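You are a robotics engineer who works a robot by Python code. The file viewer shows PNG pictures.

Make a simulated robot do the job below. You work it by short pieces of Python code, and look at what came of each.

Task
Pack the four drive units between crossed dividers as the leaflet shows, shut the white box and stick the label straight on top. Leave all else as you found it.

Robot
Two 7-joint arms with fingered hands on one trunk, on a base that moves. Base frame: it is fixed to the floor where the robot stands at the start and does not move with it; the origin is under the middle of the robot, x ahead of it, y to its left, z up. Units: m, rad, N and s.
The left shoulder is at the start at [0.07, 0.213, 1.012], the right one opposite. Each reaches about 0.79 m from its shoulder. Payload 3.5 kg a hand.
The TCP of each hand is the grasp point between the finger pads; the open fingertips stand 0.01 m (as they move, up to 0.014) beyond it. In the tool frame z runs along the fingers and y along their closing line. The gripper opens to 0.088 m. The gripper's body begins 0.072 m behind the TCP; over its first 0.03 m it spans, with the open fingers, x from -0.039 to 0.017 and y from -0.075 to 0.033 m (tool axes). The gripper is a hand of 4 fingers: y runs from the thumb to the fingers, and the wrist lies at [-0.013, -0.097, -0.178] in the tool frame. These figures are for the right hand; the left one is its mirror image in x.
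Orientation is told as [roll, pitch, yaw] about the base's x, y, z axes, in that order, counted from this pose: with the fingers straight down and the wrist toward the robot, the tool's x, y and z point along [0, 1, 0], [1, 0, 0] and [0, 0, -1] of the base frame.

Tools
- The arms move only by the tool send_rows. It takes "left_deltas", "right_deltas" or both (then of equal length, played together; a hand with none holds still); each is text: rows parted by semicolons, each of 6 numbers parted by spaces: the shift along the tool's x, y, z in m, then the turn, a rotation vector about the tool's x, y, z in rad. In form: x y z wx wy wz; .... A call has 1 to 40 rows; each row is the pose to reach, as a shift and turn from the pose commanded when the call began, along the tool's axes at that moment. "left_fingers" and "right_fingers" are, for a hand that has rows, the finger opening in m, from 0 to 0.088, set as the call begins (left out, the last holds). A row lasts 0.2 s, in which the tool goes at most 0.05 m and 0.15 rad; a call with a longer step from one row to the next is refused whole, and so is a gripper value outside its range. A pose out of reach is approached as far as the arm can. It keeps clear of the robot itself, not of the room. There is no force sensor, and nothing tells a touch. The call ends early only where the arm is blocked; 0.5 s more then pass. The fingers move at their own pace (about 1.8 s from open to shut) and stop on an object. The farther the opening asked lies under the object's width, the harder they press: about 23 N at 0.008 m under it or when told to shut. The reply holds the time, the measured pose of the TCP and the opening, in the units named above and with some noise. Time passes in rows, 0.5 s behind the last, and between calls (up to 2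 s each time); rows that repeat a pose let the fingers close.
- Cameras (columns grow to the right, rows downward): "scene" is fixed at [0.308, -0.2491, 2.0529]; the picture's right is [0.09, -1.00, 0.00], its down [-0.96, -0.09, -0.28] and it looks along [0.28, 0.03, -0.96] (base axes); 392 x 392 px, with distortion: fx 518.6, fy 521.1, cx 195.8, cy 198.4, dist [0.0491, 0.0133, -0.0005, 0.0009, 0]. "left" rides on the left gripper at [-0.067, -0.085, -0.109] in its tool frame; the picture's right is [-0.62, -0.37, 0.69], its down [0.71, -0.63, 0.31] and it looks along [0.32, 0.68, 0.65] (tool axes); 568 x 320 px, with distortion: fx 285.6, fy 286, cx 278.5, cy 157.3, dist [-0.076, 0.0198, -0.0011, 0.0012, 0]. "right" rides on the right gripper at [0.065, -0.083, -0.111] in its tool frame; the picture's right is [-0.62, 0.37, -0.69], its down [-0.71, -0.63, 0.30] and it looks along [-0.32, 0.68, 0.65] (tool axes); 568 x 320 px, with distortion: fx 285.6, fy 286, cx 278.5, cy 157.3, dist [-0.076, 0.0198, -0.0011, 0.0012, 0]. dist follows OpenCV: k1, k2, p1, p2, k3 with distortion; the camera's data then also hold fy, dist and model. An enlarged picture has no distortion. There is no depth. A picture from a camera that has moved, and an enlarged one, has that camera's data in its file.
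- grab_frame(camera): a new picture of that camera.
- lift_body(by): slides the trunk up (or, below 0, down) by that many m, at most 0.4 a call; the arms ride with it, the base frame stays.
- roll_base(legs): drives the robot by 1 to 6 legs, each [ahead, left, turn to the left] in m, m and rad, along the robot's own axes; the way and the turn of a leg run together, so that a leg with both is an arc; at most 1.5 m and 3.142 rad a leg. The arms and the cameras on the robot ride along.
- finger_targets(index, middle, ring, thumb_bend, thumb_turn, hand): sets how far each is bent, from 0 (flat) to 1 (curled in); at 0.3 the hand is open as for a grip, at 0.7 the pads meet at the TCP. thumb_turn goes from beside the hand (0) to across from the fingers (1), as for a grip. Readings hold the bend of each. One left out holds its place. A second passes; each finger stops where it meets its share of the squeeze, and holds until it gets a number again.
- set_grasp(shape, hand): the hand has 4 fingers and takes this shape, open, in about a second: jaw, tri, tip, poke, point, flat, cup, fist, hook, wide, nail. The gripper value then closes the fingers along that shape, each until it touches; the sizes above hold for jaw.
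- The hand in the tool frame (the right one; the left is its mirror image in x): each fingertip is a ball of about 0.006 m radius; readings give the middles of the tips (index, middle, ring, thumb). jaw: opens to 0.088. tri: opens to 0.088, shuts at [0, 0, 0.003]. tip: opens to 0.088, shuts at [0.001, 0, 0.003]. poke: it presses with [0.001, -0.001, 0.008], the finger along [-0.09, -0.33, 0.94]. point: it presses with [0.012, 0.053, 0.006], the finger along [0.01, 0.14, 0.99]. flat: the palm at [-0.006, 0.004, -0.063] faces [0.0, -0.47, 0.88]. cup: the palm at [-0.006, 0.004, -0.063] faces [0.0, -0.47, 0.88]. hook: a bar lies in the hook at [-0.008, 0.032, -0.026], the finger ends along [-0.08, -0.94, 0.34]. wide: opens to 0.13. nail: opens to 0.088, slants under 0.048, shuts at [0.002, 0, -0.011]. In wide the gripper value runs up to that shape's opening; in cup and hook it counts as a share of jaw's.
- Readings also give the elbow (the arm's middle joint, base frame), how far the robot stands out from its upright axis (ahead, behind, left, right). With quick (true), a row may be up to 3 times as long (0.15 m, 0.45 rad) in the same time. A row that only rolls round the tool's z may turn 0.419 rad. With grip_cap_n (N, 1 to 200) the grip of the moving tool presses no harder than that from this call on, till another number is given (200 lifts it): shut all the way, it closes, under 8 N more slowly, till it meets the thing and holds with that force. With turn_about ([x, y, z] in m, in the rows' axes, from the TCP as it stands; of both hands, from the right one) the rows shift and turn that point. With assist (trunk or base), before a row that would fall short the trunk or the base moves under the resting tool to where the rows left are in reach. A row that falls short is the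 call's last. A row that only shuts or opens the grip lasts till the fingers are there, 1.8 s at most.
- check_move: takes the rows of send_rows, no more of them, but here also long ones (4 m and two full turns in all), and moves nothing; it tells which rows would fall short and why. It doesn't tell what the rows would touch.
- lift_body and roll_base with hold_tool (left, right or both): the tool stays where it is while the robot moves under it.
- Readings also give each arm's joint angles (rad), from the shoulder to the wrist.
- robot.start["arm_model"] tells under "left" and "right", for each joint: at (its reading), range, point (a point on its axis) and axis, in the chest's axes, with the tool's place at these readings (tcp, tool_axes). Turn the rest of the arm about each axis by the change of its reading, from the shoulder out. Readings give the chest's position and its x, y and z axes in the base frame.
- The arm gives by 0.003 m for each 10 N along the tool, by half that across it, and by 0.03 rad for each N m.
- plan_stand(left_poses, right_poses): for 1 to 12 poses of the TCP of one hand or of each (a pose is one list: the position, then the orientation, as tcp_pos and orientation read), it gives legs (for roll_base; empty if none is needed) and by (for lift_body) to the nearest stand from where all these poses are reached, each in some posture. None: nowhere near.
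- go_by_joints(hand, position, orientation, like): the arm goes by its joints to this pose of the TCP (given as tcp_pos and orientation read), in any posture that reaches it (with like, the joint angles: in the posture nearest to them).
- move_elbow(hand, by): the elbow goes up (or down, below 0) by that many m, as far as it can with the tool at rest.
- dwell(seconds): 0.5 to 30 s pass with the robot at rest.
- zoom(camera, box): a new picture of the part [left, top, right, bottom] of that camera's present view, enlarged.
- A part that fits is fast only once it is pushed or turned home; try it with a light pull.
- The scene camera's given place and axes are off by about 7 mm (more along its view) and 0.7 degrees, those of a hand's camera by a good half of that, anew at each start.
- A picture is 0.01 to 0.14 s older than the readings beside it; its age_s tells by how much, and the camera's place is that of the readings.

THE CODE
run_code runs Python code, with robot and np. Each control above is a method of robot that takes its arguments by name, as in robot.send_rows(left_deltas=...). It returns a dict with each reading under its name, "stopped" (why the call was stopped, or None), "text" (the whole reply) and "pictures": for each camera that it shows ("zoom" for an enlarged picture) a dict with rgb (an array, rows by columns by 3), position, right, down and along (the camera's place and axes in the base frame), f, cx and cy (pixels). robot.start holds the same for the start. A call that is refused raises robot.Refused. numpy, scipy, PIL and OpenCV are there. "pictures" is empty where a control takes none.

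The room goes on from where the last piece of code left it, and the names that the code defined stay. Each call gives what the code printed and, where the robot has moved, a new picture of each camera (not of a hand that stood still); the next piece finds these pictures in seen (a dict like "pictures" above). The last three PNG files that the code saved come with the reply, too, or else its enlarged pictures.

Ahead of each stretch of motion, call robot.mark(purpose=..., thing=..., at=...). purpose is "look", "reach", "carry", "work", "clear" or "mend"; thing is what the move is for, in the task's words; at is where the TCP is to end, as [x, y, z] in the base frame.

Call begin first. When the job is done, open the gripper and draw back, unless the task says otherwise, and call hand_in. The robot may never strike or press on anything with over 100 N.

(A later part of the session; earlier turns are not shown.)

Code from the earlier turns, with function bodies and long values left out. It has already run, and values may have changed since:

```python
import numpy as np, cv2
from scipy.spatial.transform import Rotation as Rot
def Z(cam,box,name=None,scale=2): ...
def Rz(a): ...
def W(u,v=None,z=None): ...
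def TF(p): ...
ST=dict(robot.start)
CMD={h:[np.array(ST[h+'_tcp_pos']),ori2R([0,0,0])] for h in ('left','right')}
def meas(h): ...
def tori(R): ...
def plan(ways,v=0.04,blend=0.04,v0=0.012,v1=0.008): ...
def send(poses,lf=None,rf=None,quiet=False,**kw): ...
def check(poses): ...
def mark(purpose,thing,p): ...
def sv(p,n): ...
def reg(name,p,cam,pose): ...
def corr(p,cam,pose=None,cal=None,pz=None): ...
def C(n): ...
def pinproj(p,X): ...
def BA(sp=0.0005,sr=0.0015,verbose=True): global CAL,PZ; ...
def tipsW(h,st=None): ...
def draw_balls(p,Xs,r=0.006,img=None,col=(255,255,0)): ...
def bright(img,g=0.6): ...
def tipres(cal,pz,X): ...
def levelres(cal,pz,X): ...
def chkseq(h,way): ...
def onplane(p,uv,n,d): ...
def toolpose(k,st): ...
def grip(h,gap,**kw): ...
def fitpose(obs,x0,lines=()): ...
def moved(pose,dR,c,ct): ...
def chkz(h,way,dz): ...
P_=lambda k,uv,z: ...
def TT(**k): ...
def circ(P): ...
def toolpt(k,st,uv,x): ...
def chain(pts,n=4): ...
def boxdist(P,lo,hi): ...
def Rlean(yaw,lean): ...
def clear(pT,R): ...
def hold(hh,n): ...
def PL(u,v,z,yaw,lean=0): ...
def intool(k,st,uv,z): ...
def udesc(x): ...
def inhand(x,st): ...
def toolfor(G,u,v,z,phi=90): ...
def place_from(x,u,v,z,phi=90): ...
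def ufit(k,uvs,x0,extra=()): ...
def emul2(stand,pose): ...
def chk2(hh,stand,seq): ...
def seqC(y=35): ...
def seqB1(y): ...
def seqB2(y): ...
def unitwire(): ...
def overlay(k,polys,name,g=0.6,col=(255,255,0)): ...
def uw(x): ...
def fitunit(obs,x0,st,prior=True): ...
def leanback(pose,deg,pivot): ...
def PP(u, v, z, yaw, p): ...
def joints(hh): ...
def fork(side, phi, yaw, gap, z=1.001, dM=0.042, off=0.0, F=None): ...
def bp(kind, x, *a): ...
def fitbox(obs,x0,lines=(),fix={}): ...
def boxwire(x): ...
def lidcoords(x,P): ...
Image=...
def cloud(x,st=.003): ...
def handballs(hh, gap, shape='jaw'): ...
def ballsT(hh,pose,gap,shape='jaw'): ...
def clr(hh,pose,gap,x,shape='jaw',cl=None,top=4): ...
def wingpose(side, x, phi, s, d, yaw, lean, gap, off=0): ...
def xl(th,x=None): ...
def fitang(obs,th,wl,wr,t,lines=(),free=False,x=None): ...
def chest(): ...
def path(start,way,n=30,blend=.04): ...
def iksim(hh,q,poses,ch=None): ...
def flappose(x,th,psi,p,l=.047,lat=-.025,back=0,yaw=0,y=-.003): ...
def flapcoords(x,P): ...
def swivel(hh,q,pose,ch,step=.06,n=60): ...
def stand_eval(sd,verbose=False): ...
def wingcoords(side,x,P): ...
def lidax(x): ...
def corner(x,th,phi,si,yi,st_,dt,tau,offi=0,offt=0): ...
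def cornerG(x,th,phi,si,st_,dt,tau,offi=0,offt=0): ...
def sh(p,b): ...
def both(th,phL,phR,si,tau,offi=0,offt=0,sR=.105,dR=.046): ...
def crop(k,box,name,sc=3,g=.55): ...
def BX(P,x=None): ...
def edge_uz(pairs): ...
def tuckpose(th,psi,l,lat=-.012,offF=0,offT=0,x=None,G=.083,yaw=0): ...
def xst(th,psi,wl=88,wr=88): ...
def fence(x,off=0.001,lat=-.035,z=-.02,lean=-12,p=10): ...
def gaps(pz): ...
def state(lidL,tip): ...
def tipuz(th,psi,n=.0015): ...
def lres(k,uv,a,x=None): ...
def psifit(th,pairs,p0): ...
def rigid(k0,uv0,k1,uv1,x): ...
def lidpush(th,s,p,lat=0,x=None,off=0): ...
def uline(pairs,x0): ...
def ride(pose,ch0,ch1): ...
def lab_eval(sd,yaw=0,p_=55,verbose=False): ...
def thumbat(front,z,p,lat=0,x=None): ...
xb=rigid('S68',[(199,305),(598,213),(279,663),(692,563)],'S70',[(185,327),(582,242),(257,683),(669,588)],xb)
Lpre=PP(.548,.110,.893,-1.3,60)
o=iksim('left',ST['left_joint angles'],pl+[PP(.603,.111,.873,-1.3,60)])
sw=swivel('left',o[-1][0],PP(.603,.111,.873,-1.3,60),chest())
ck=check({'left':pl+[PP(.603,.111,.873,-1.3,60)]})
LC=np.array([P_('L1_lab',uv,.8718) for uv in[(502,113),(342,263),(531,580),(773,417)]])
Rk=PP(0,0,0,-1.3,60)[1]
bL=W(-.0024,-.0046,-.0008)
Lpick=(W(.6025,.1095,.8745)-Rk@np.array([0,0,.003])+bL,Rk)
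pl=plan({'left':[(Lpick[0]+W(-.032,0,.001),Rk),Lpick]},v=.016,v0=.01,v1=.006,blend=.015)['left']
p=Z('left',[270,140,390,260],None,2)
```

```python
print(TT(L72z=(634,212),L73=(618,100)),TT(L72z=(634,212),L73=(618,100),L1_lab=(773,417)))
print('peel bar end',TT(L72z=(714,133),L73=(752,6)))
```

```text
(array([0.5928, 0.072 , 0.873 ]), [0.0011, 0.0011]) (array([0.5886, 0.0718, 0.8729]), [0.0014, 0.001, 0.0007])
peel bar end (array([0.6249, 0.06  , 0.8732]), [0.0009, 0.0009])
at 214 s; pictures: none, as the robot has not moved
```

```python
r=grip('left',0.0,grip_cap_n=8); print(TF(tipsW('left')))
p=Z('left',[270,140,390,260],None,2); reg('L74',p,'left','L74'); Image.fromarray(bright(p['rgb'],.6)).save('a.png')
```

```text
clock 215.5 None
left T [0.5999 0.1091 0.8768] rpy [ -0.3 -60.2  -1.2] gap 0.0 | err mm [2.4 4.1 1.6] deg [-0.2 -0.2 -0.2] | elbow [0.188 0.2   1.049] q [ 1.75  0.94  0.49  1.44 -0.93  0.63 -1.4 ]
[[-0.0085, 0.0054, 0.0042], [0.0073, 0.0065, 0.0039], [0.021, -0.006, -0.0483], [0.0004, -0.0061, 0.0018]] [0.68, 0.69, 0.96, 0.7, 1.0]
[[0.606  0.1004 0.8794]
 [0.6067 0.1162 0.8805]
 [0.5555 0.1313 0.8955]
 [0.5984 0.1095 0.8706]]
at 216 s; pictures: scene, left, a.png
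```

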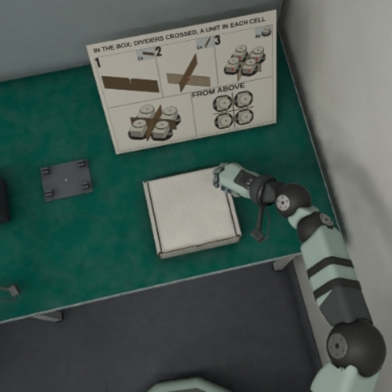

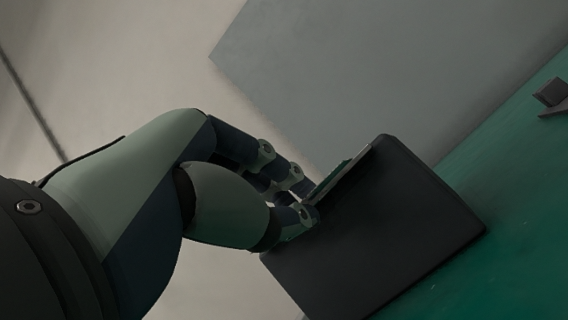

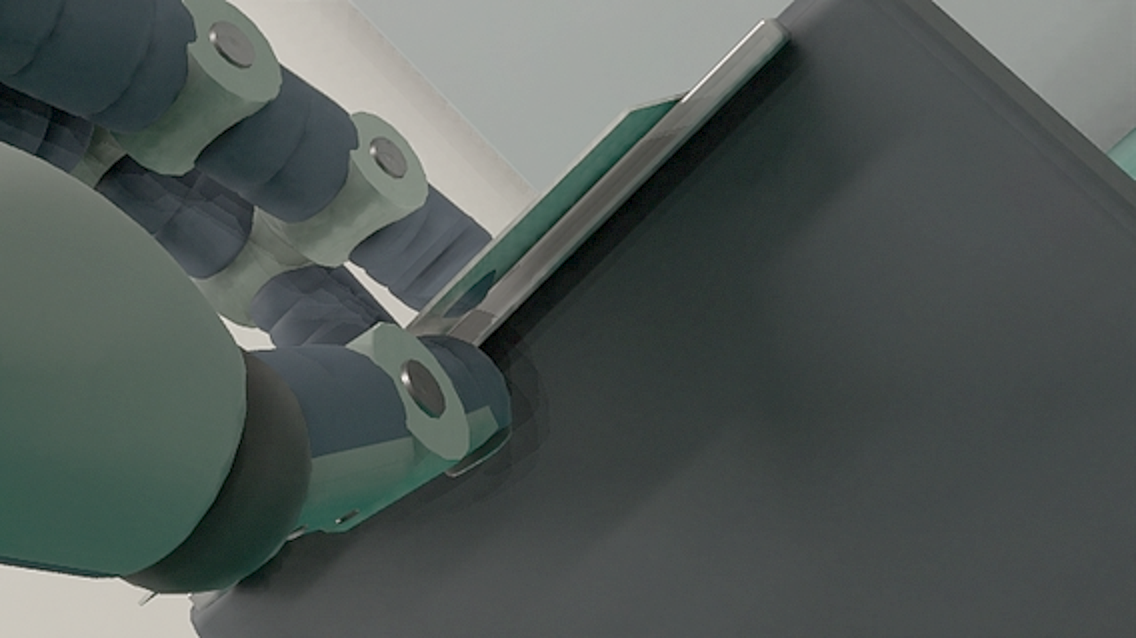

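```python
c0,R0_=CMD['left']
tg=(c0+W(-.014,0,.03),R0_)
mark('carry','label: peel it off the dispenser',tg[0])
pl=plan({'left':[tg]},v=.008,v0=.004,v1=.006)['left']
r=send({'left':pl}); print(ST['left_fingertips'],TF(tipsW('left')))
p=Z('left',[250,100,470,320],None,2); reg('L75',p,'left','L75'); Image.fromarray(bright(p['rgb'],.6)).save('a.png')
```

```text
rows 5 clock 217.0
left T [0.5854 0.1072 0.9027] rpy [ -0.2 -60.   -1.3] gap 0.0 | err mm [ 1.9  2.2 -2.5] deg [-0.1  0.  -0.1] | elbow [0.172 0.214 1.063] q [ 1.87  1.02  0.48  1.58 -0.88  0.62 -1.48]
[[-0.0064, 0.0036, 0.0035], [0.0071, 0.0043, 0.0024], [0.0207, -0.0044, -0.0543], [-0.0003, -0.0047, 0.0015]] [[0.5901 0.1007 0.9041]
 [0.5898 0.1142 0.9052]
 [0.5367 0.1291 0.926 ]
 [0.5843 0.1069 0.8979]]
at 217 s; pictures: scene, left, a.png
```

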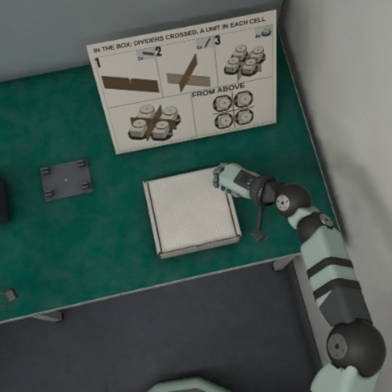

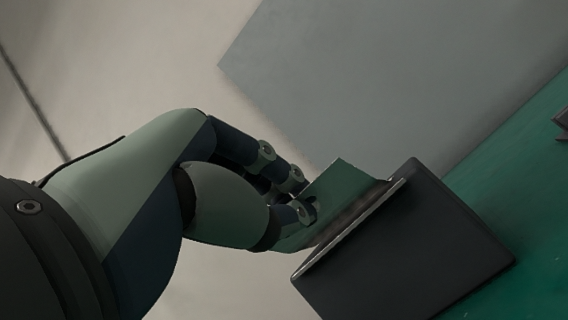

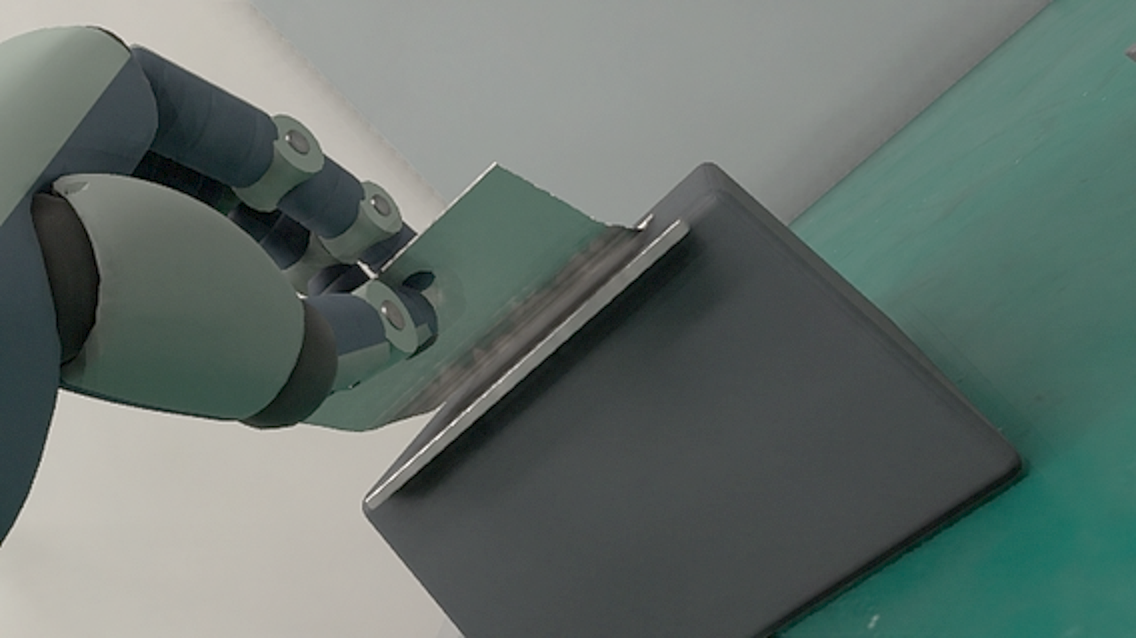

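```python
LC[:,2]=.8735
print(pinproj(C('L75'),np.array([W(c_) for c_ in LC])).round(0),TF(C('L75')['position']))
p=Z('left',[300,140,420,260],None,2); reg('L75z',p,'left','L75')
overlay('L75z',[np.array([W(c_) for c_ in list(LC)+[LC[0]]])],'a.png',.6)
for uv in[(496,163),(600,224),(640,230),(651,215)]: 
    c_=C('L75'); print(uv,TF(onplane(c_,uv,W(.7029,.0703,0),W(.0205,1,0))) if True else '')
```

```text
[[657. 216.]
 [486. 371.]
 [357. 527.]
 [630. 288.]] [0.441  0.0479 0.887 ]
(496, 163) [-0.1471  0.6796  0.8318]
(600, 224) [-0.1672  0.6552  0.8933]
(640, 230) [-0.1828  0.6363  0.9091]
(651, 215) [-0.1949  0.6216  0.9073]
at 217 s; pictures: a.png
```

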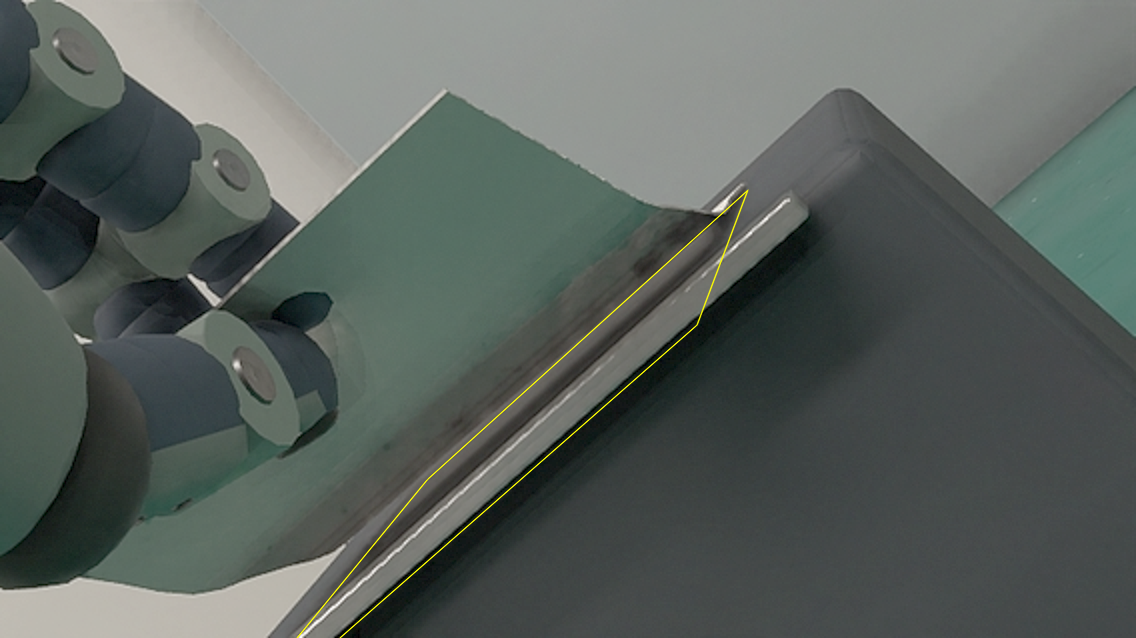

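```python
def on_v(k,uv,v):
    c_=C(k); o=np.array(c_['position']); d=c_['along']+c_['right']*(uv[0]-c_['cx'])/c_['f']+c_['down']*(uv[1]-c_['cy'])/c_.get('fy',c_['f']); o=TF(o); d=TF(d); return o+d*(v-o[1])/d[1]
for v in(.0700,.0715): print(v,[on_v('L75z',uv,v).round(4).tolist() for uv in[(446,89),(560,155),(650,205),(718,214),(743,185)]])
print('before',on_v('L74',(632,108),.0715), TF(tipsW('left'))[[0,3]])
```

```text
0.07 [[0.5688, 0.07, 0.9031], [0.5871, 0.07, 0.8933], [0.6058, 0.07, 0.8839], [0.6445, 0.07, 0.8767], [0.7008, 0.07, 0.8746]]
0.0715 [[0.5774, 0.0715, 0.9042], [0.597, 0.0715, 0.8937], [0.617, 0.0715, 0.8837], [0.6583, 0.0715, 0.876], [0.7185, 0.0715, 0.8738]]
before [0.5881 0.0715 0.8729] [[0.5901 0.1007 0.9041]
 [0.5843 0.1069 0.8979]]
at 217 s; pictures: none, as the robot has not moved
```

```python
c0,R0_=CMD['left']
Lmid=PP(.50,-.24,.99,0,60)
pl=plan({'left':[(c0+W(-.012,-.002,.085),R0_),PP(.54,-.02,.995,-1,60),Lmid]},v=.036,v0=.008,v1=.012,blend=.04)['left']; ck=check({'left':pl}); print(len(pl),ck); assert ck==['ok']
mark('carry','label',W(.487,-.388,.89))
r=send({'left':pl}); print(ST['left_fingertips'],TF(tipsW('left')))
p=Z('left',[250,100,470,320],None,2); reg('L76',p,'left','L76'); Image.fromarray(bright(p['rgb'],.6)).save('l.png')
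reg('S76',Z('scene',[40,115,200,275],'s.png',2),'scene',None)
reg('R76',Z('right',[0,0,400,320],'r.png',2),'right','R76')
```

```text
16 ['ok']
rows 16 clock 221.4
left T [ 0.5025 -0.2388  0.9885] rpy [  0.  -59.8  -0.5] gap 0.0 | err mm [ 2.5  1.2 -1.5] deg [ 0.   0.2 -0.5] | elbow [0.262 0.027 1.118] q [ 1.91  0.3   0.87  1.9  -0.77  1.61 -1.69]
[[-0.0071, 0.0026, 0.0036], [0.0073, 0.005, 0.003], [0.0205, -0.0026, -0.0545], [-0.0003, -0.0047, 0.0015]] [[ 0.5069 -0.2459  0.9889]
 [ 0.5077 -0.2315  0.9913]
 [ 0.4543 -0.2178  1.0137]
 [ 0.5014 -0.2391  0.9837]]
at 221 s; pictures: scene, left, l.png, s.png, r.png
```

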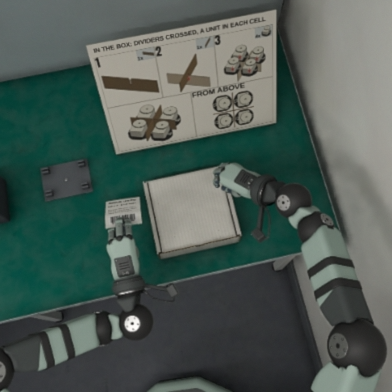

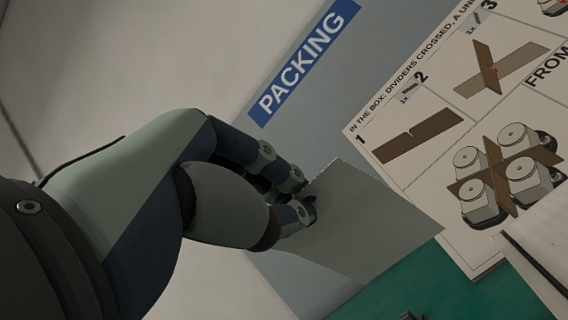

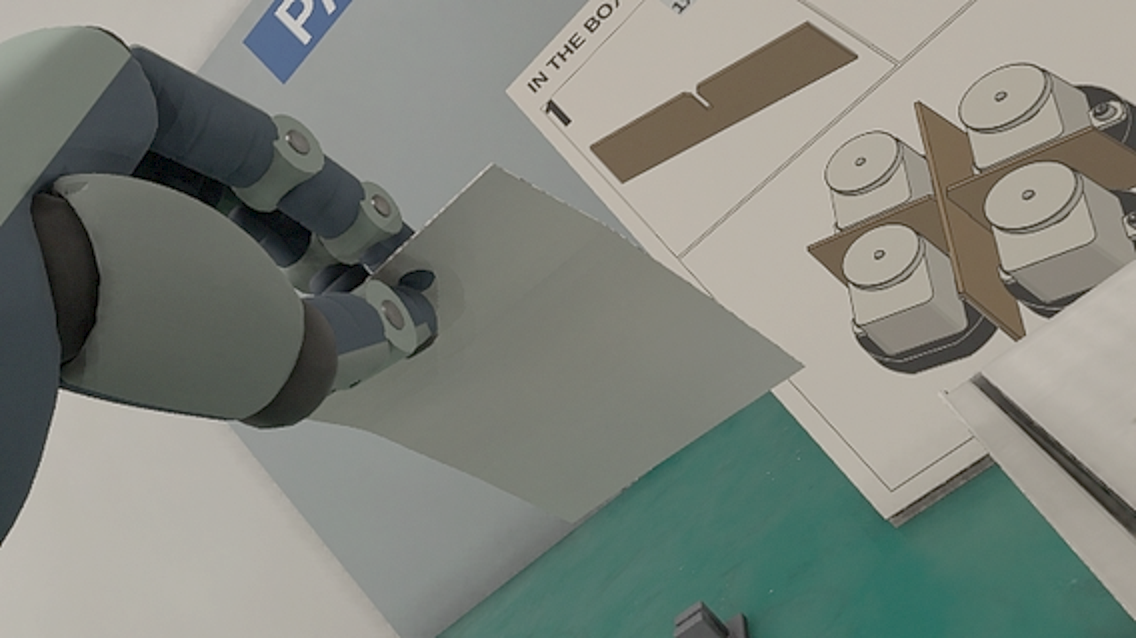

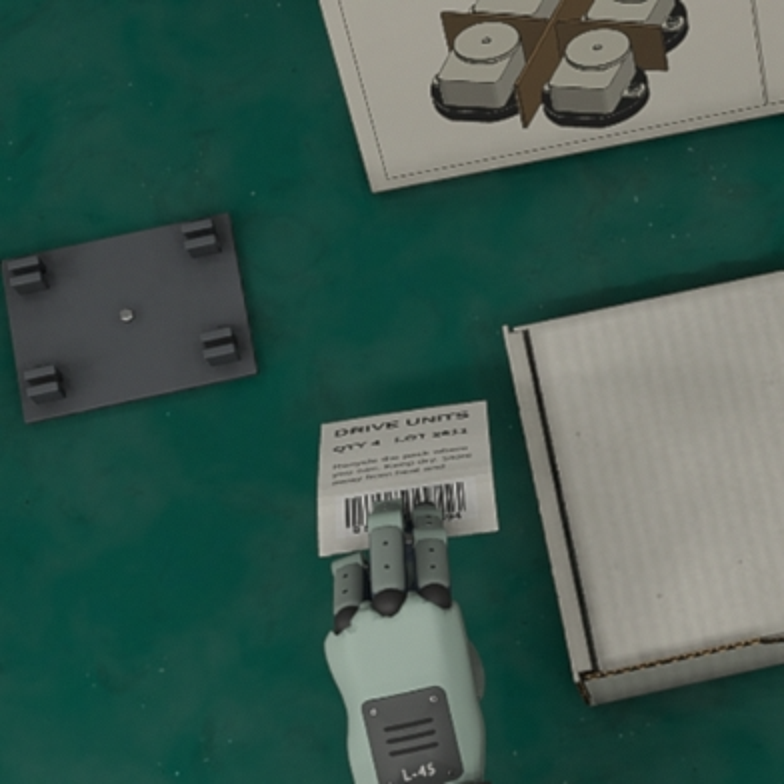

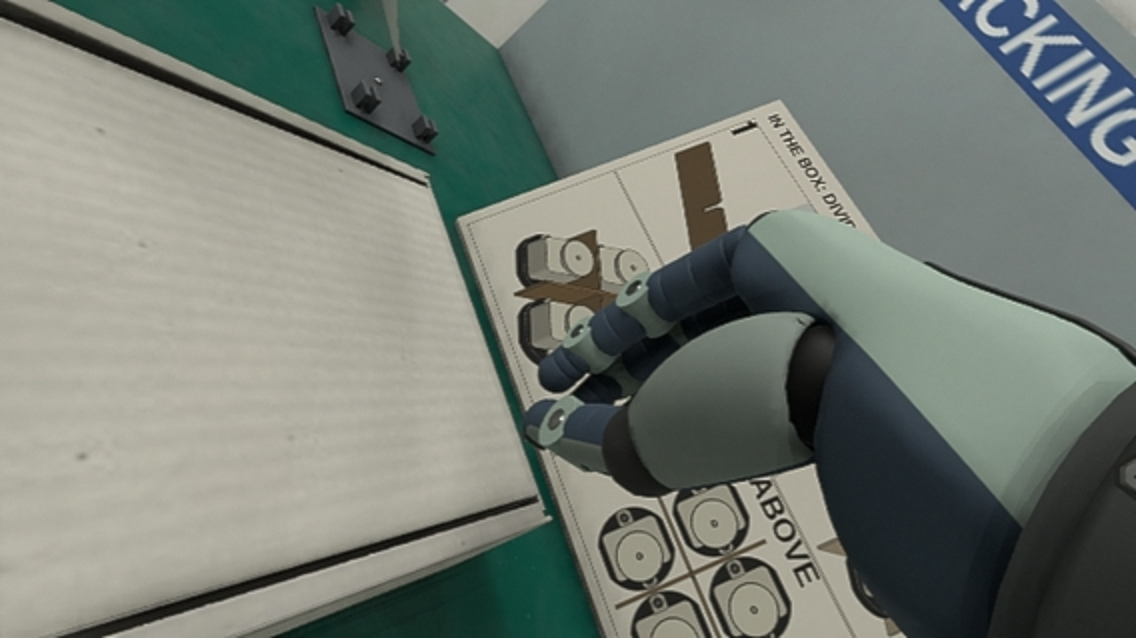

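```python
NR,e1=TT(L76=(492,163),S76=(498,530)); FR,e2=TT(L76=(806,366),S76=(486,401)); FL,e3=TT(L76=(575,523),S76=(320,423))
print(NR,e1,FR,e2,FL,e3)
NL=P_('S76',(319,556),NR[2]); print(NL,[P_('S76',(319,556),NR[2]+dz).round(4) for dz in(-.005,.005)])
print('far edge',np.linalg.norm(FL-FR),'yaw',np.degrees(np.arctan2(-(FL-FR)[0],(FL-FR)[1])),'roll',np.degrees(np.arcsin((FL-FR)[2]/np.linalg.norm(FL-FR))))
print('near edge',np.linalg.norm(NL-NR),'yaw',np.degrees(np.arctan2(-(NL-NR)[0],(NL-NR)[1])))
print('right edge',np.linalg.norm(FR-NR),(FR-NR),'yaw',np.degrees(np.arctan2((FR-NR)[1],(FR-NR)[0])))
for a,b in(((185,327),(582,242)),((257,683),(669,588)),((185,327),(257,683)),((582,242),(669,588)),((212,331),(281,668)),((561,254),(643,587))):
    A,B=P_('S71',a,.872),P_('S71',b,.872); print(A,B,(np.degrees(np.arctan2((B-A)[1],(B-A)[0]))+45)%90-45)
```

```text
[ 0.4939 -0.2739  0.9892] [0.0002, 0.0002] [ 0.5755 -0.276   0.9119] [0.0002, 0.0002] [ 0.582  -0.2002  0.9139] [0.0005, 0.0005]
[ 0.4999 -0.1979  0.9892] [array([ 0.5012, -0.1972,  0.9842]), array([ 0.4986, -0.1985,  0.9942])]
far edge 0.0761603384767255 yaw -4.88921720303861 roll 1.4942670859283043
near edge 0.07622996578070731 yaw -4.513088751004142
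right edge 0.11245115304092987 [ 0.0816 -0.0022 -0.0773] yaw -1.5380129701300196
[ 0.623  -0.2895  0.872 ] [ 0.6221 -0.4873  0.872 ] -0.25468060126870284
[ 0.4445 -0.2881  0.872 ] [ 0.4452 -0.486   0.872 ] 0.19600645222692492
[ 0.623  -0.2895  0.872 ] [ 0.4445 -0.2881  0.872 ] -0.4501990476400408
[ 0.6221 -0.4873  0.872 ] [ 0.4452 -0.486   0.872 ] -0.4266253119092198
[ 0.618  -0.3019  0.872 ] [ 0.4489 -0.3004  0.872 ] -0.47874649292776894
[ 0.6184 -0.4758  0.872 ] [ 0.4484 -0.4742  0.872 ] -0.5489163680756803
at 221 s; pictures: none, as the robot has not moved
```

```python
p=Z('left',[320,140,460,280],None,2); reg('L76z',p,'left','L76'); Image.fromarray(bright(p['rgb'],.7)).save('a.png')
p=Z('scene',[95,187,155,247],'b.png',2)
```

```text
at 221 s; pictures: a.png, b.png
```

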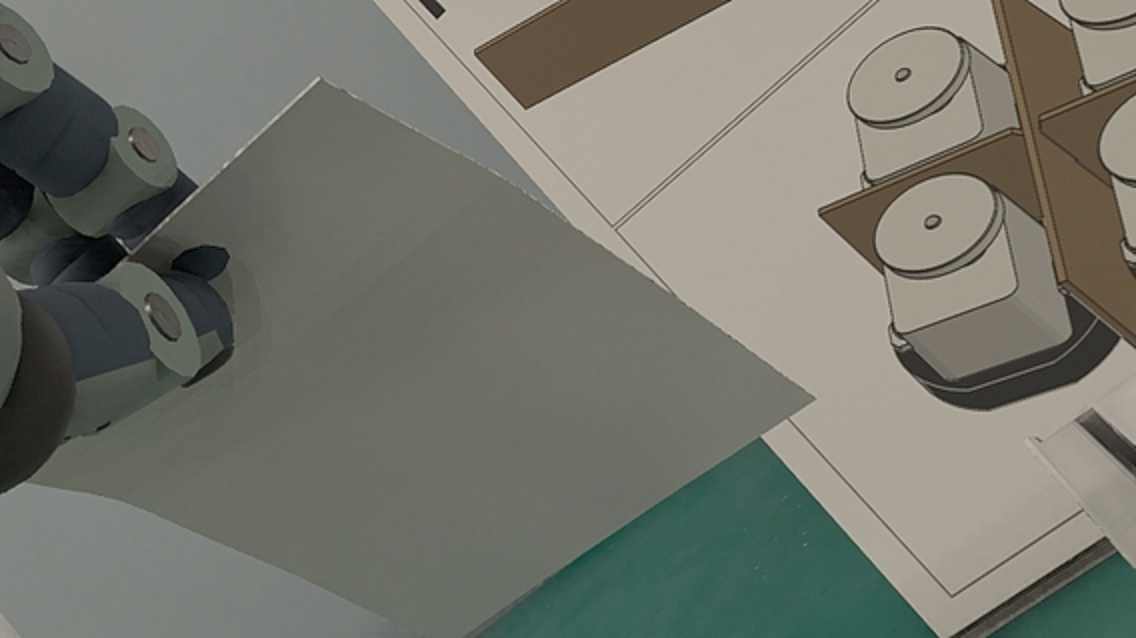

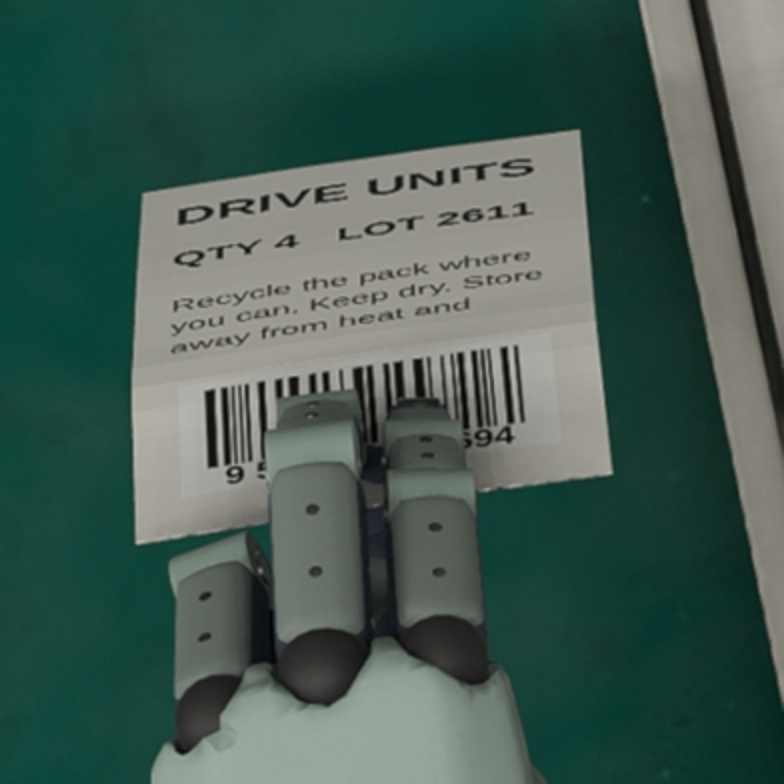

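```python
def alignrot(a,b):
    a=a/np.linalg.norm(a); b=b/np.linalg.norm(b); ax=np.cross(a,b); return Rot.from_rotvec(ax/np.linalg.norm(ax)*np.arcsin(np.linalg.norm(ax))).as_matrix()
BYAW=-.3; wt_=W(*(Rz(np.radians(BYAW))@[0,1,0])); LEN=.1144
LIDC=np.array([.535,-.388,.8725]); FARt=LIDC+Rz(np.radians(BYAW))@[LEN/2,0,0]
pm,Rm_=meas('left'); w_=W(*(FL-FR)); dR=alignrot(w_,wt_); Fm=W(*(FL+FR)/2)
errL=pm-CMD['left'][0]
tgt=(W(*(FARt+[0,0,.008]))-dR@(Fm-pm)-errL,dR@Rm_); print(TF(tgt[0]),tori(tgt[1]).round(1))
pl=plan({'left':[(tgt[0]+W(-.003,.05,.025),tgt[1]),tgt]},v=.03,v0=.01,v1=.006,blend=.04)['left']; ck=check({'left':pl}); print(len(pl),ck)
A,ra,_=ballsT('left',tgt,0,'tri');B,rb,_=ballsT('right',meas('right'),0); print((np.linalg.norm(A[:,None]-B,axis=2)-ra[:,None]-rb).min(),[(TF(p_[0]+p_[1]@Rm_.T@(Fm-pm))).round(3).tolist() for p_ in pl])
o=iksim('left',ST['left_joint angles'],pl); print(o[-1][0].round(2))
```

```text
[ 0.5137 -0.3943  0.9577] [ -3.  -59.7   6.6]
8 ['ok']
0.047635388756226506 [[0.578, -0.248, 0.914], [0.579, -0.266, 0.913], [0.582, -0.292, 0.911], [0.585, -0.321, 0.908], [0.587, -0.349, 0.901], [0.589, -0.37, 0.892], [0.589, -0.384, 0.885], [0.59, -0.39, 0.882]]
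[ 1.56 -0.18  1.19  1.2  -0.52  1.58 -1.71]
at 221 s; pictures: scene
```

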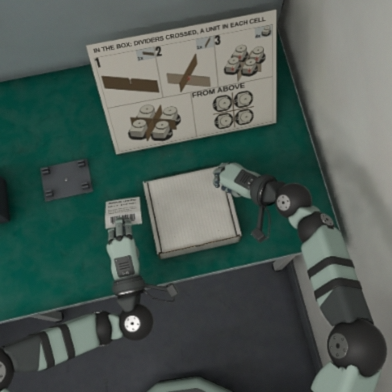

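```python
assert ck==['ok']
mark('carry','label',W(.49,-.39,.894))
r=send({'left':pl}); print(ST['left_fingertips'])
p=Z('left',[250,100,470,320],None,2); reg('L77',p,'left','L77'); Image.fromarray(bright(p['rgb'],.8)).save('l.png')
reg('S77',Z('scene',[135,155,255,275],'s.png',2),'scene',None)
reg('R77',Z('right',[0,0,320,240],'r.png',2),'right','R77')
```

```text
rows 8 clock 223.5
left T [ 0.5159 -0.3925  0.9584] rpy [ -3.  -59.7   6.3] gap 0.0 | err mm [2.2 1.8 0.7] deg [-0.  -0.  -0.4] | elbow [ 0.253 -0.117  1.025] q [ 1.55 -0.18  1.16  1.2  -0.7   1.58 -1.85]
[[-0.0071, 0.0026, 0.0036], [0.0073, 0.005, 0.003], [0.0205, -0.0026, -0.0545], [-0.0003, -0.0047, 0.0015]]
at 223 s; pictures: scene, left, l.png, s.png, r.png
```

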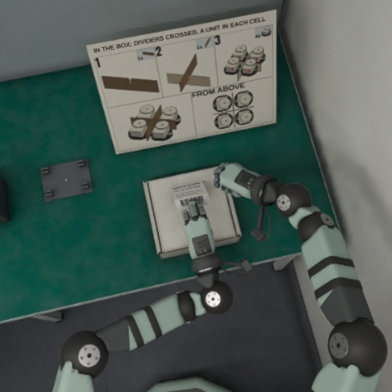

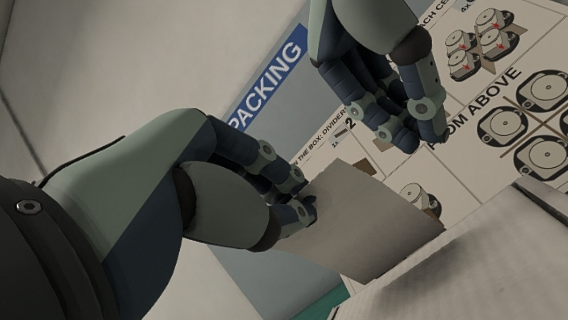

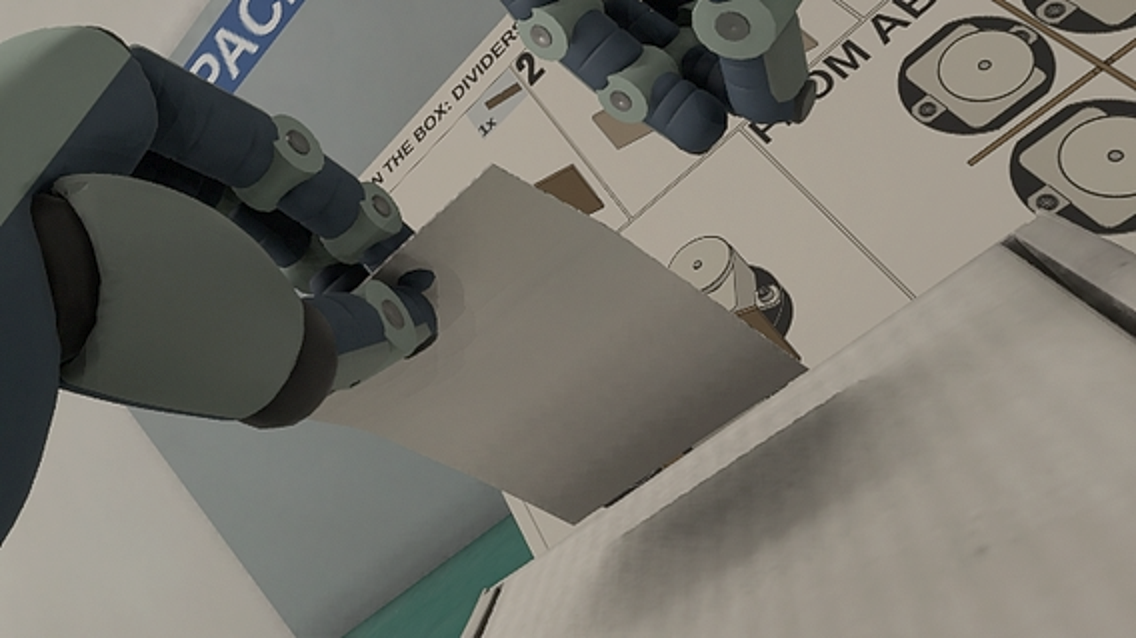

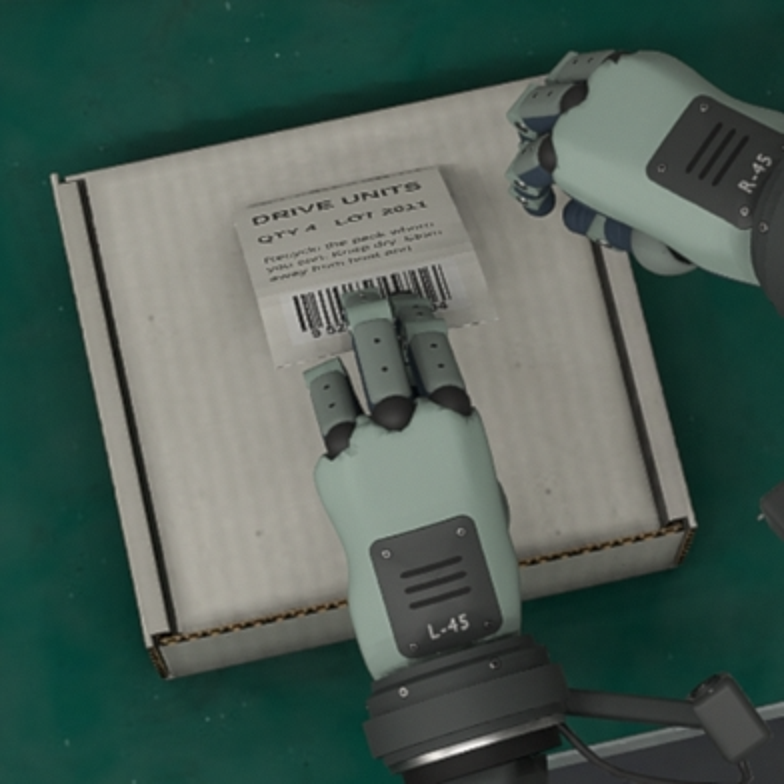

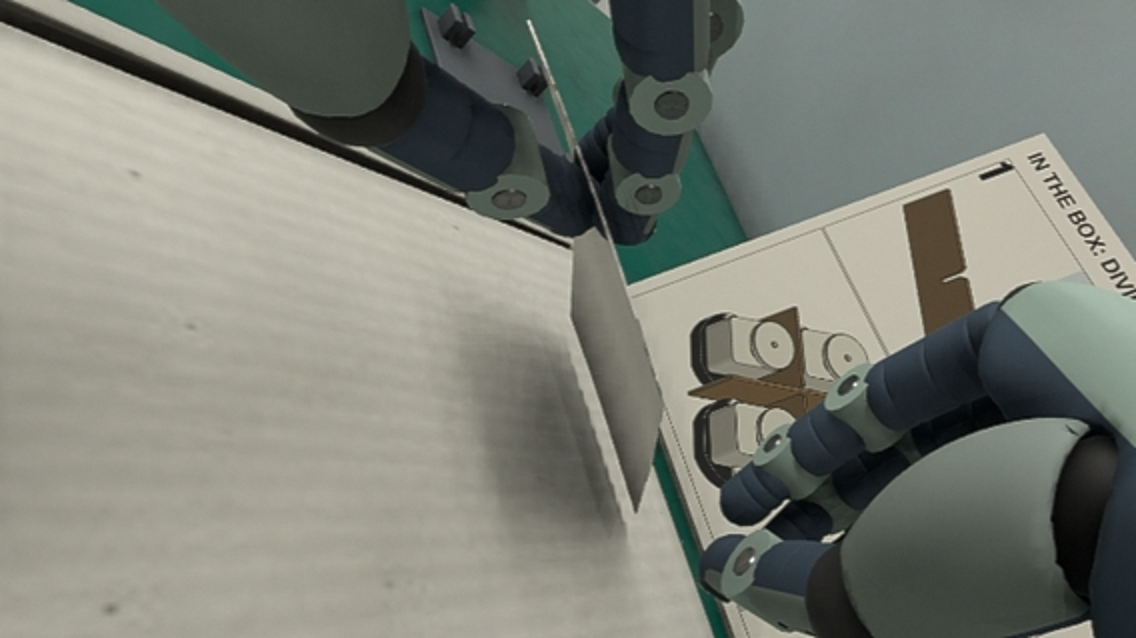

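```python
FR,e2=TT(L77=(808,369),S77=(443,166),R77=(637,513)); FL,e3=TT(L77=(575,524),S77=(234,209),R77=(571,315)); NR,e1=TT(L77=(492,164),S77=(497,319)); NL,e4=TT(S77=(277,366),R77=(529,20))
print(FR,e2,FL,e3,NR,e1,NL,e4)
for a,b in((FL,FR),(NL,NR)): print('len',np.linalg.norm(a-b).round(4),'yaw %.2f'%np.degrees(np.arctan2(-(a-b)[0],(a-b)[1])),'roll %.2f'%np.degrees(np.arcsin((a-b)[2]/np.linalg.norm(a-b))))
print('side',FR-NR,FL-NL)
def ang(k,a,b,z=.872): A,B=P_(k,a,z),P_(k,b,z); return round((np.degrees(np.arctan2((B-A)[1],(B-A)[0]))+45)%90-45,2)
print('box back',ang('S77',(90,173),(520,80)),'left',ang('S77',(87,182),(177,630)),'front',ang('S77',(170,634),(680,520)),'label far',ang('S77',(234,209),(443,166),.88))
```

```text
[ 0.59   -0.4265  0.8838] [0.0009, 0.0018, 0.0021] [ 0.5909 -0.3509  0.8843] [0.0014, 0.0009, 0.0021] [ 0.5103 -0.4277  0.9599] [0.0004, 0.0004] [ 0.5097 -0.3525  0.9627] [0.0004, 0.0004]
len 0.0756 yaw -0.68 roll 0.34
len 0.0753 yaw 0.45 roll 2.17
side [ 0.0797  0.0012 -0.0761] [ 0.0812  0.0015 -0.0785]
box back -0.13 left -0.68 front -0.18 label far -0.81
at 223 s; pictures: none, as the robot has not moved
```

```python
pm,Rm_=meas('left'); errL=pm-CMD['left'][0]; Fm=(FL+FR)/2; tipL=np.array([0,-.001,.003]); Pp=TF(pm+Rm_@tipL); print(Pp,Pp-Fm)
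Rl=Rz(np.radians(.3))@Rm_; ax=W(*(Rz(np.radians(BYAW))@[0,1,0]))
def lay(du,hz,dp):
    R=Rot.from_rotvec(ax*np.radians(dp)).as_matrix()@Rl; P=FARt+[-du,(Pp-Fm)[1]-.0005,hz]
    return (W(*P)-R@tipL-errL,R)
Lway=[lay(.0712,.0745,0),lay(.082,.060,1),lay(.092,.042,3),lay(.0988,.0195,5)]
print([tori(w[1]).round(0) for w in Lway],clr('left',(Lway[-1][0]+errL,Lway[-1][1]),0,xb,'tri'),TF(Lway[-1][0]))
A,ra,_=ballsT('left',Lway[-1],0.02,'tri')
for yaw,p_ in((50,25),(55,25),(60,25),(55,32),(62,32),(70,35)):
    tg=PP(.570,-.400,.880,yaw,p_); B,rb,nm=ballsT('right',tg,.002); o=iksim('right',ST['right_joint angles'],path(CMD['right'],[tg],8))
    print(yaw,p_,(np.linalg.norm(A[:,None]-B,axis=2)-ra[:,None]-rb).min().round(3),o[-1][0].round(2),o[-1][1][3:6,1].round(2),chkseq('right',[tg])[:30],{n:round((B[nm==n,2]-rb[nm==n]).min(),4) for n in('index','middle','ring','thumb')})
print(ST['right_fingertips'])
```

```text
[ 0.5179 -0.3924  0.956 ] [-0.0725 -0.0037  0.072 ]
[array([ -3., -60.,   7.]), array([ -3., -59.,   6.]), array([ -2., -57.,   6.]), array([ -2., -55.,   6.])] [(6, 'thumb', 'box'), (6, 'thumb', 'lid'), (6, 'thumb', 't'), (18, 'middle', 'lid')] [ 0.4893 -0.3944  0.8938]
50 25 0.016 [ 1.85  0.37  0.52  0.92 -0.49 -0.53 -0.95] [-0.56 -0.56 -0.53] ok {'index': np.float64(0.8743), 'middle': np.float64(0.8743), 'ring': np.float64(0.877), 'thumb': np.float64(0.8677)}
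55 25 0.027 [ 1.77  0.36  0.59  0.76 -0.54 -0.69 -0.96] [-0.55 -0.57 -0.54] ok {'index': np.float64(0.8743), 'middle': np.float64(0.8743), 'ring': np.float64(0.877), 'thumb': np.float64(0.8677)}
60 25 0.038 [ 1.66  0.32  0.72  0.55 -0.55 -0.9  -0.99] [-0.54 -0.57 -0.55] ok {'index': np.float64(0.8743), 'middle': np.float64(0.8743), 'ring': np.float64(0.877), 'thumb': np.float64(0.8677)}
55 32 0.036 [ 1.7   0.41  0.65  0.77 -0.63 -0.65 -0.98] [-0.56 -0.58 -0.55] ok {'index': np.float64(0.8753), 'middle': np.float64(0.8753), 'ring': np.float64(0.8778), 'thumb': np.float64(0.8671)}
62 32 0.046 [ 1.53  0.32  0.91  0.42 -0.59 -0.99 -1.05] [-0.54 -0.58 -0.56] ok {'index': np.float64(0.8753), 'middle': np.float64(0.8753), 'ring': np.float64(0.8778), 'thumb': np.float64(0.8671)}
70 35 0.05 [ 1.47  0.35  1.26  0.45 -0.27 -1.22 -1.4 ] [-0.54 -0.57 -0.57] row 1 (row 1: the arm is stret {'index': np.float64(0.8757), 'middle': np.float64(0.8757), 'ring': np.float64(0.8781), 'thumb': np.float64(0.8669)}
[[0.0048, 0.0074, 0.0028], [-0.0092, 0.0071, 0.0028], [-0.0227, 0.0075, 0.0006], [-0.0008, -0.0086, 0.002]]
at 223 s; pictures: scene
```

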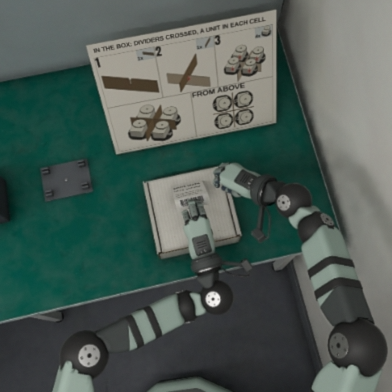

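```python
pl=plan({'left':Lway},v=.012,v0=.005,v1=.005,blend=.008)['left']; ck=check({'left':pl}); print(len(pl),ck); assert ck==['ok']
mark('carry','label: lay it on the lid',Lway[-1][0])
r=send({'left':pl}); print(ST['left_fingertips'],TF(tipsW('left')))
p=Z('left',[250,100,470,320],None,2); reg('L78',p,'left','L78'); Image.fromarray(bright(p['rgb'],.8)).save('l.png')
reg('S78',Z('scene',[135,155,255,275],'s.png',2),'scene',None)
reg('R78',Z('right',[0,0,320,240],'r.png',2),'right','R78')
```

```text
7 ['ok']
rows 7 clock 225.5
left T [ 0.4886 -0.3901  0.8924] rpy [ -2.2 -54.5   5.6] gap 0.0 | err mm [-0.7  4.3 -1.4] deg [-0.1  0.2 -0.3] | elbow [ 0.253 -0.122  1.001] q [ 1.47 -0.19  1.09  1.25 -0.71  1.65 -1.78]
[[-0.0071, 0.0026, 0.0036], [0.0073, 0.005, 0.003], [0.0205, -0.0026, -0.0545], [-0.0003, -0.0047, 0.0015]] [[ 0.4935 -0.3969  0.8926]
 [ 0.4934 -0.3824  0.8946]
 [ 0.4414 -0.3721  0.9215]
 [ 0.4871 -0.3906  0.8877]]
at 225 s; pictures: scene, left, l.png, s.png, r.png
```

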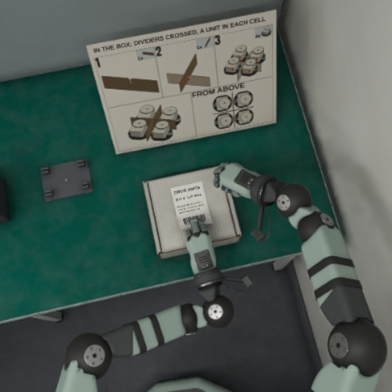

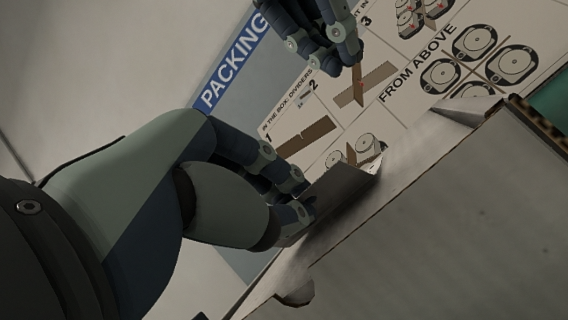

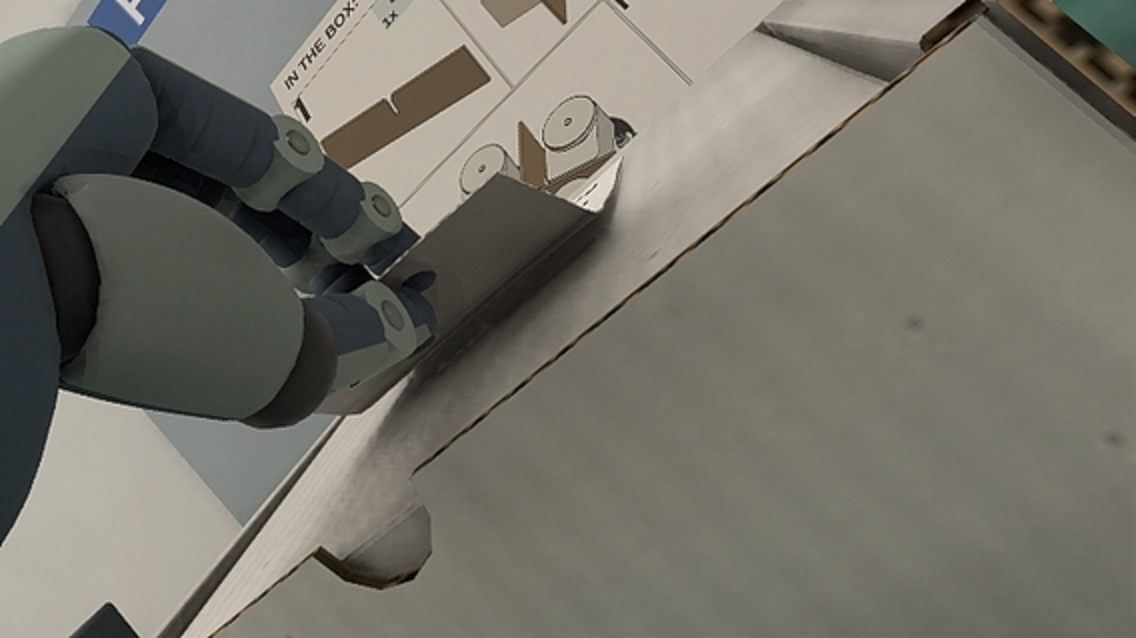

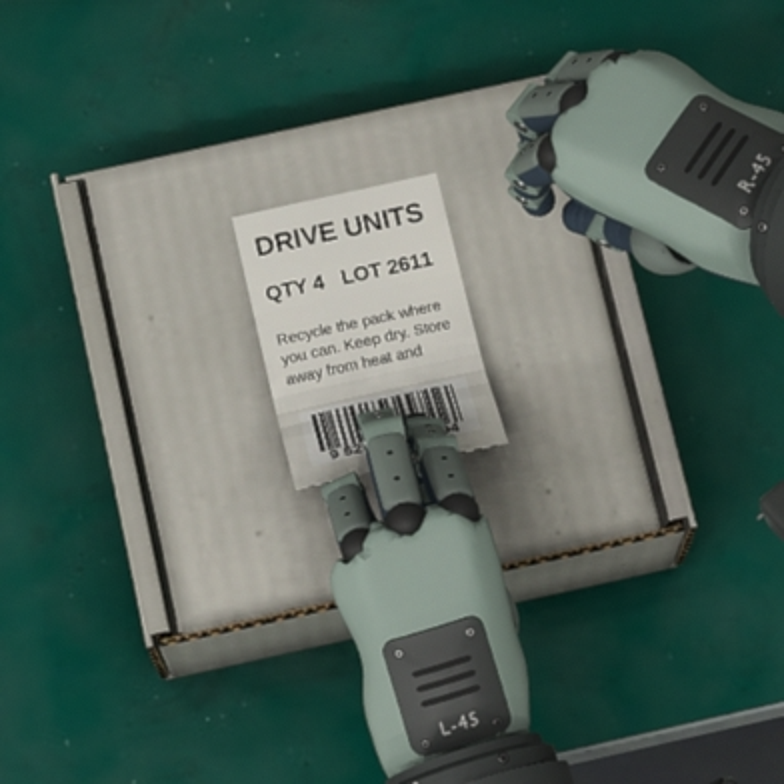

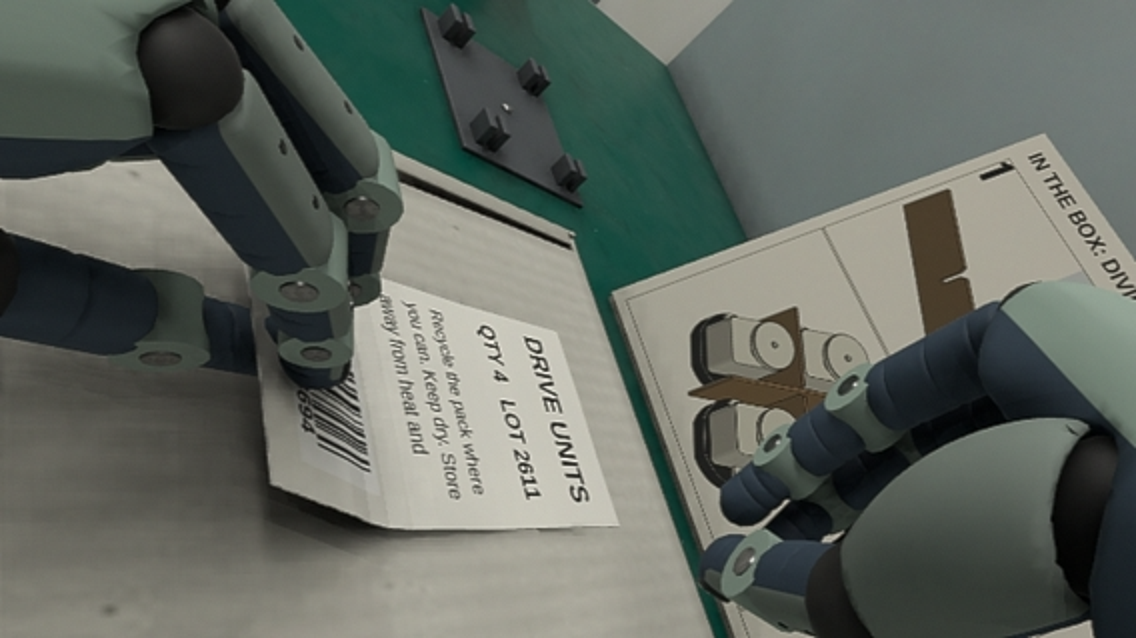

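```python
FR,e2=TT(S78=(438,173),R78=(619,526)); FL,e3=TT(S78=(232,216),R78=(555,331)); NR,e1=TT(S78=(510,443),R78=(271,485),L78=(499,173)); print(FR,e2,FL,e3,NR,e1)
print('label far',ang('S78',(232,216),(438,173)),'label sides',ang('S78',(232,216),(268,385),.873),ang('S78',(438,173),(481,340),.873),'box',ang('S78',(90,173),(520,80)),ang('S78',(87,182),(177,630)),ang('S78',(170,634),(680,520)))
print('right cam: far edge',ang('R78',(555,331),(619,526)),'right edge',ang('R78',(619,526),(440,528)),'box back',ang('R78',(578,248),(690,610)),'box left',ang('R78',(405,183),(570,248)))
```

```text
[ 0.5903 -0.4256  0.8763] [0.001, 0.001] [ 0.5914 -0.3498  0.8754] [0.0008, 0.0008] [ 0.4838 -0.426   0.8938] [0.0012, 0.0016, 0.0009]
label far -0.64 label sides -0.67 0.65 box -0.13 -0.68 -0.18
right cam: far edge -0.01 right edge -0.15 box back -3.45 box left 2.25
at 225 s; pictures: none, as the robot has not moved
```

```python
bR=W(-.0023,-.0026,.0008); TT_=np.array([-.0008,-.0086,.002])
def thumbpose(u,v,z,yaw=55,p=27):
    R=PP(0,0,0,yaw,p)[1]; return (W(u,v,z)-R@TT_+bR,R)
Rp1=thumbpose(.573,-.398,.8735)
pr=plan({'right':[thumbpose(.572,-.405,.902),Rp1]},v=.026,v0=.01,v1=.004,blend=.02)['right']; ck=check({'right':pr}); print(len(pr),ck); assert ck==['ok']
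A,ra,_=ballsT('left',meas('left'),0,'tri'); print(min((np.linalg.norm(A[:,None]-ballsT('right',b,.002)[0],axis=2)-ra[:,None]-ballsT('right',b,.002)[1]).min() for b in pr))
mark('work','label: press its far end onto the lid',Rp1[0])
r=send({'right':pr}); print(ST['right_fingertips'],TF(tipsW('right')))
reg('S79',Z('scene',[135,155,255,275],'s.png',2),'scene',None)
reg('R79',Z('right',[0,0,400,320],'r.png',2),'right','R79')
```

```text
6 ['ok']
0.02863699996676598
rows 6 clock 227.1
right T [ 0.5761 -0.3938  0.8836] rpy [ -0.1 -27.1  54.7] gap 0.0031 | err mm [2.2 0.8 3.6] deg [ 0.1 -0.1 -0.3] | elbow [ 0.21  -0.551  1.068] q [ 1.75  0.36  0.61  0.75 -0.56 -0.68 -0.96]
[[0.0048, 0.0074, 0.0028], [-0.0092, 0.0071, 0.0028], [-0.0227, 0.0075, 0.0006], [0.0011, -0.0043, 0.001]] [[ 0.5768 -0.3846  0.8845]
 [ 0.588  -0.3929  0.8844]
 [ 0.5987 -0.4012  0.8865]
 [ 0.5733 -0.3959  0.8807]]
at 227 s; pictures: scene, right, s.png, r.png
```

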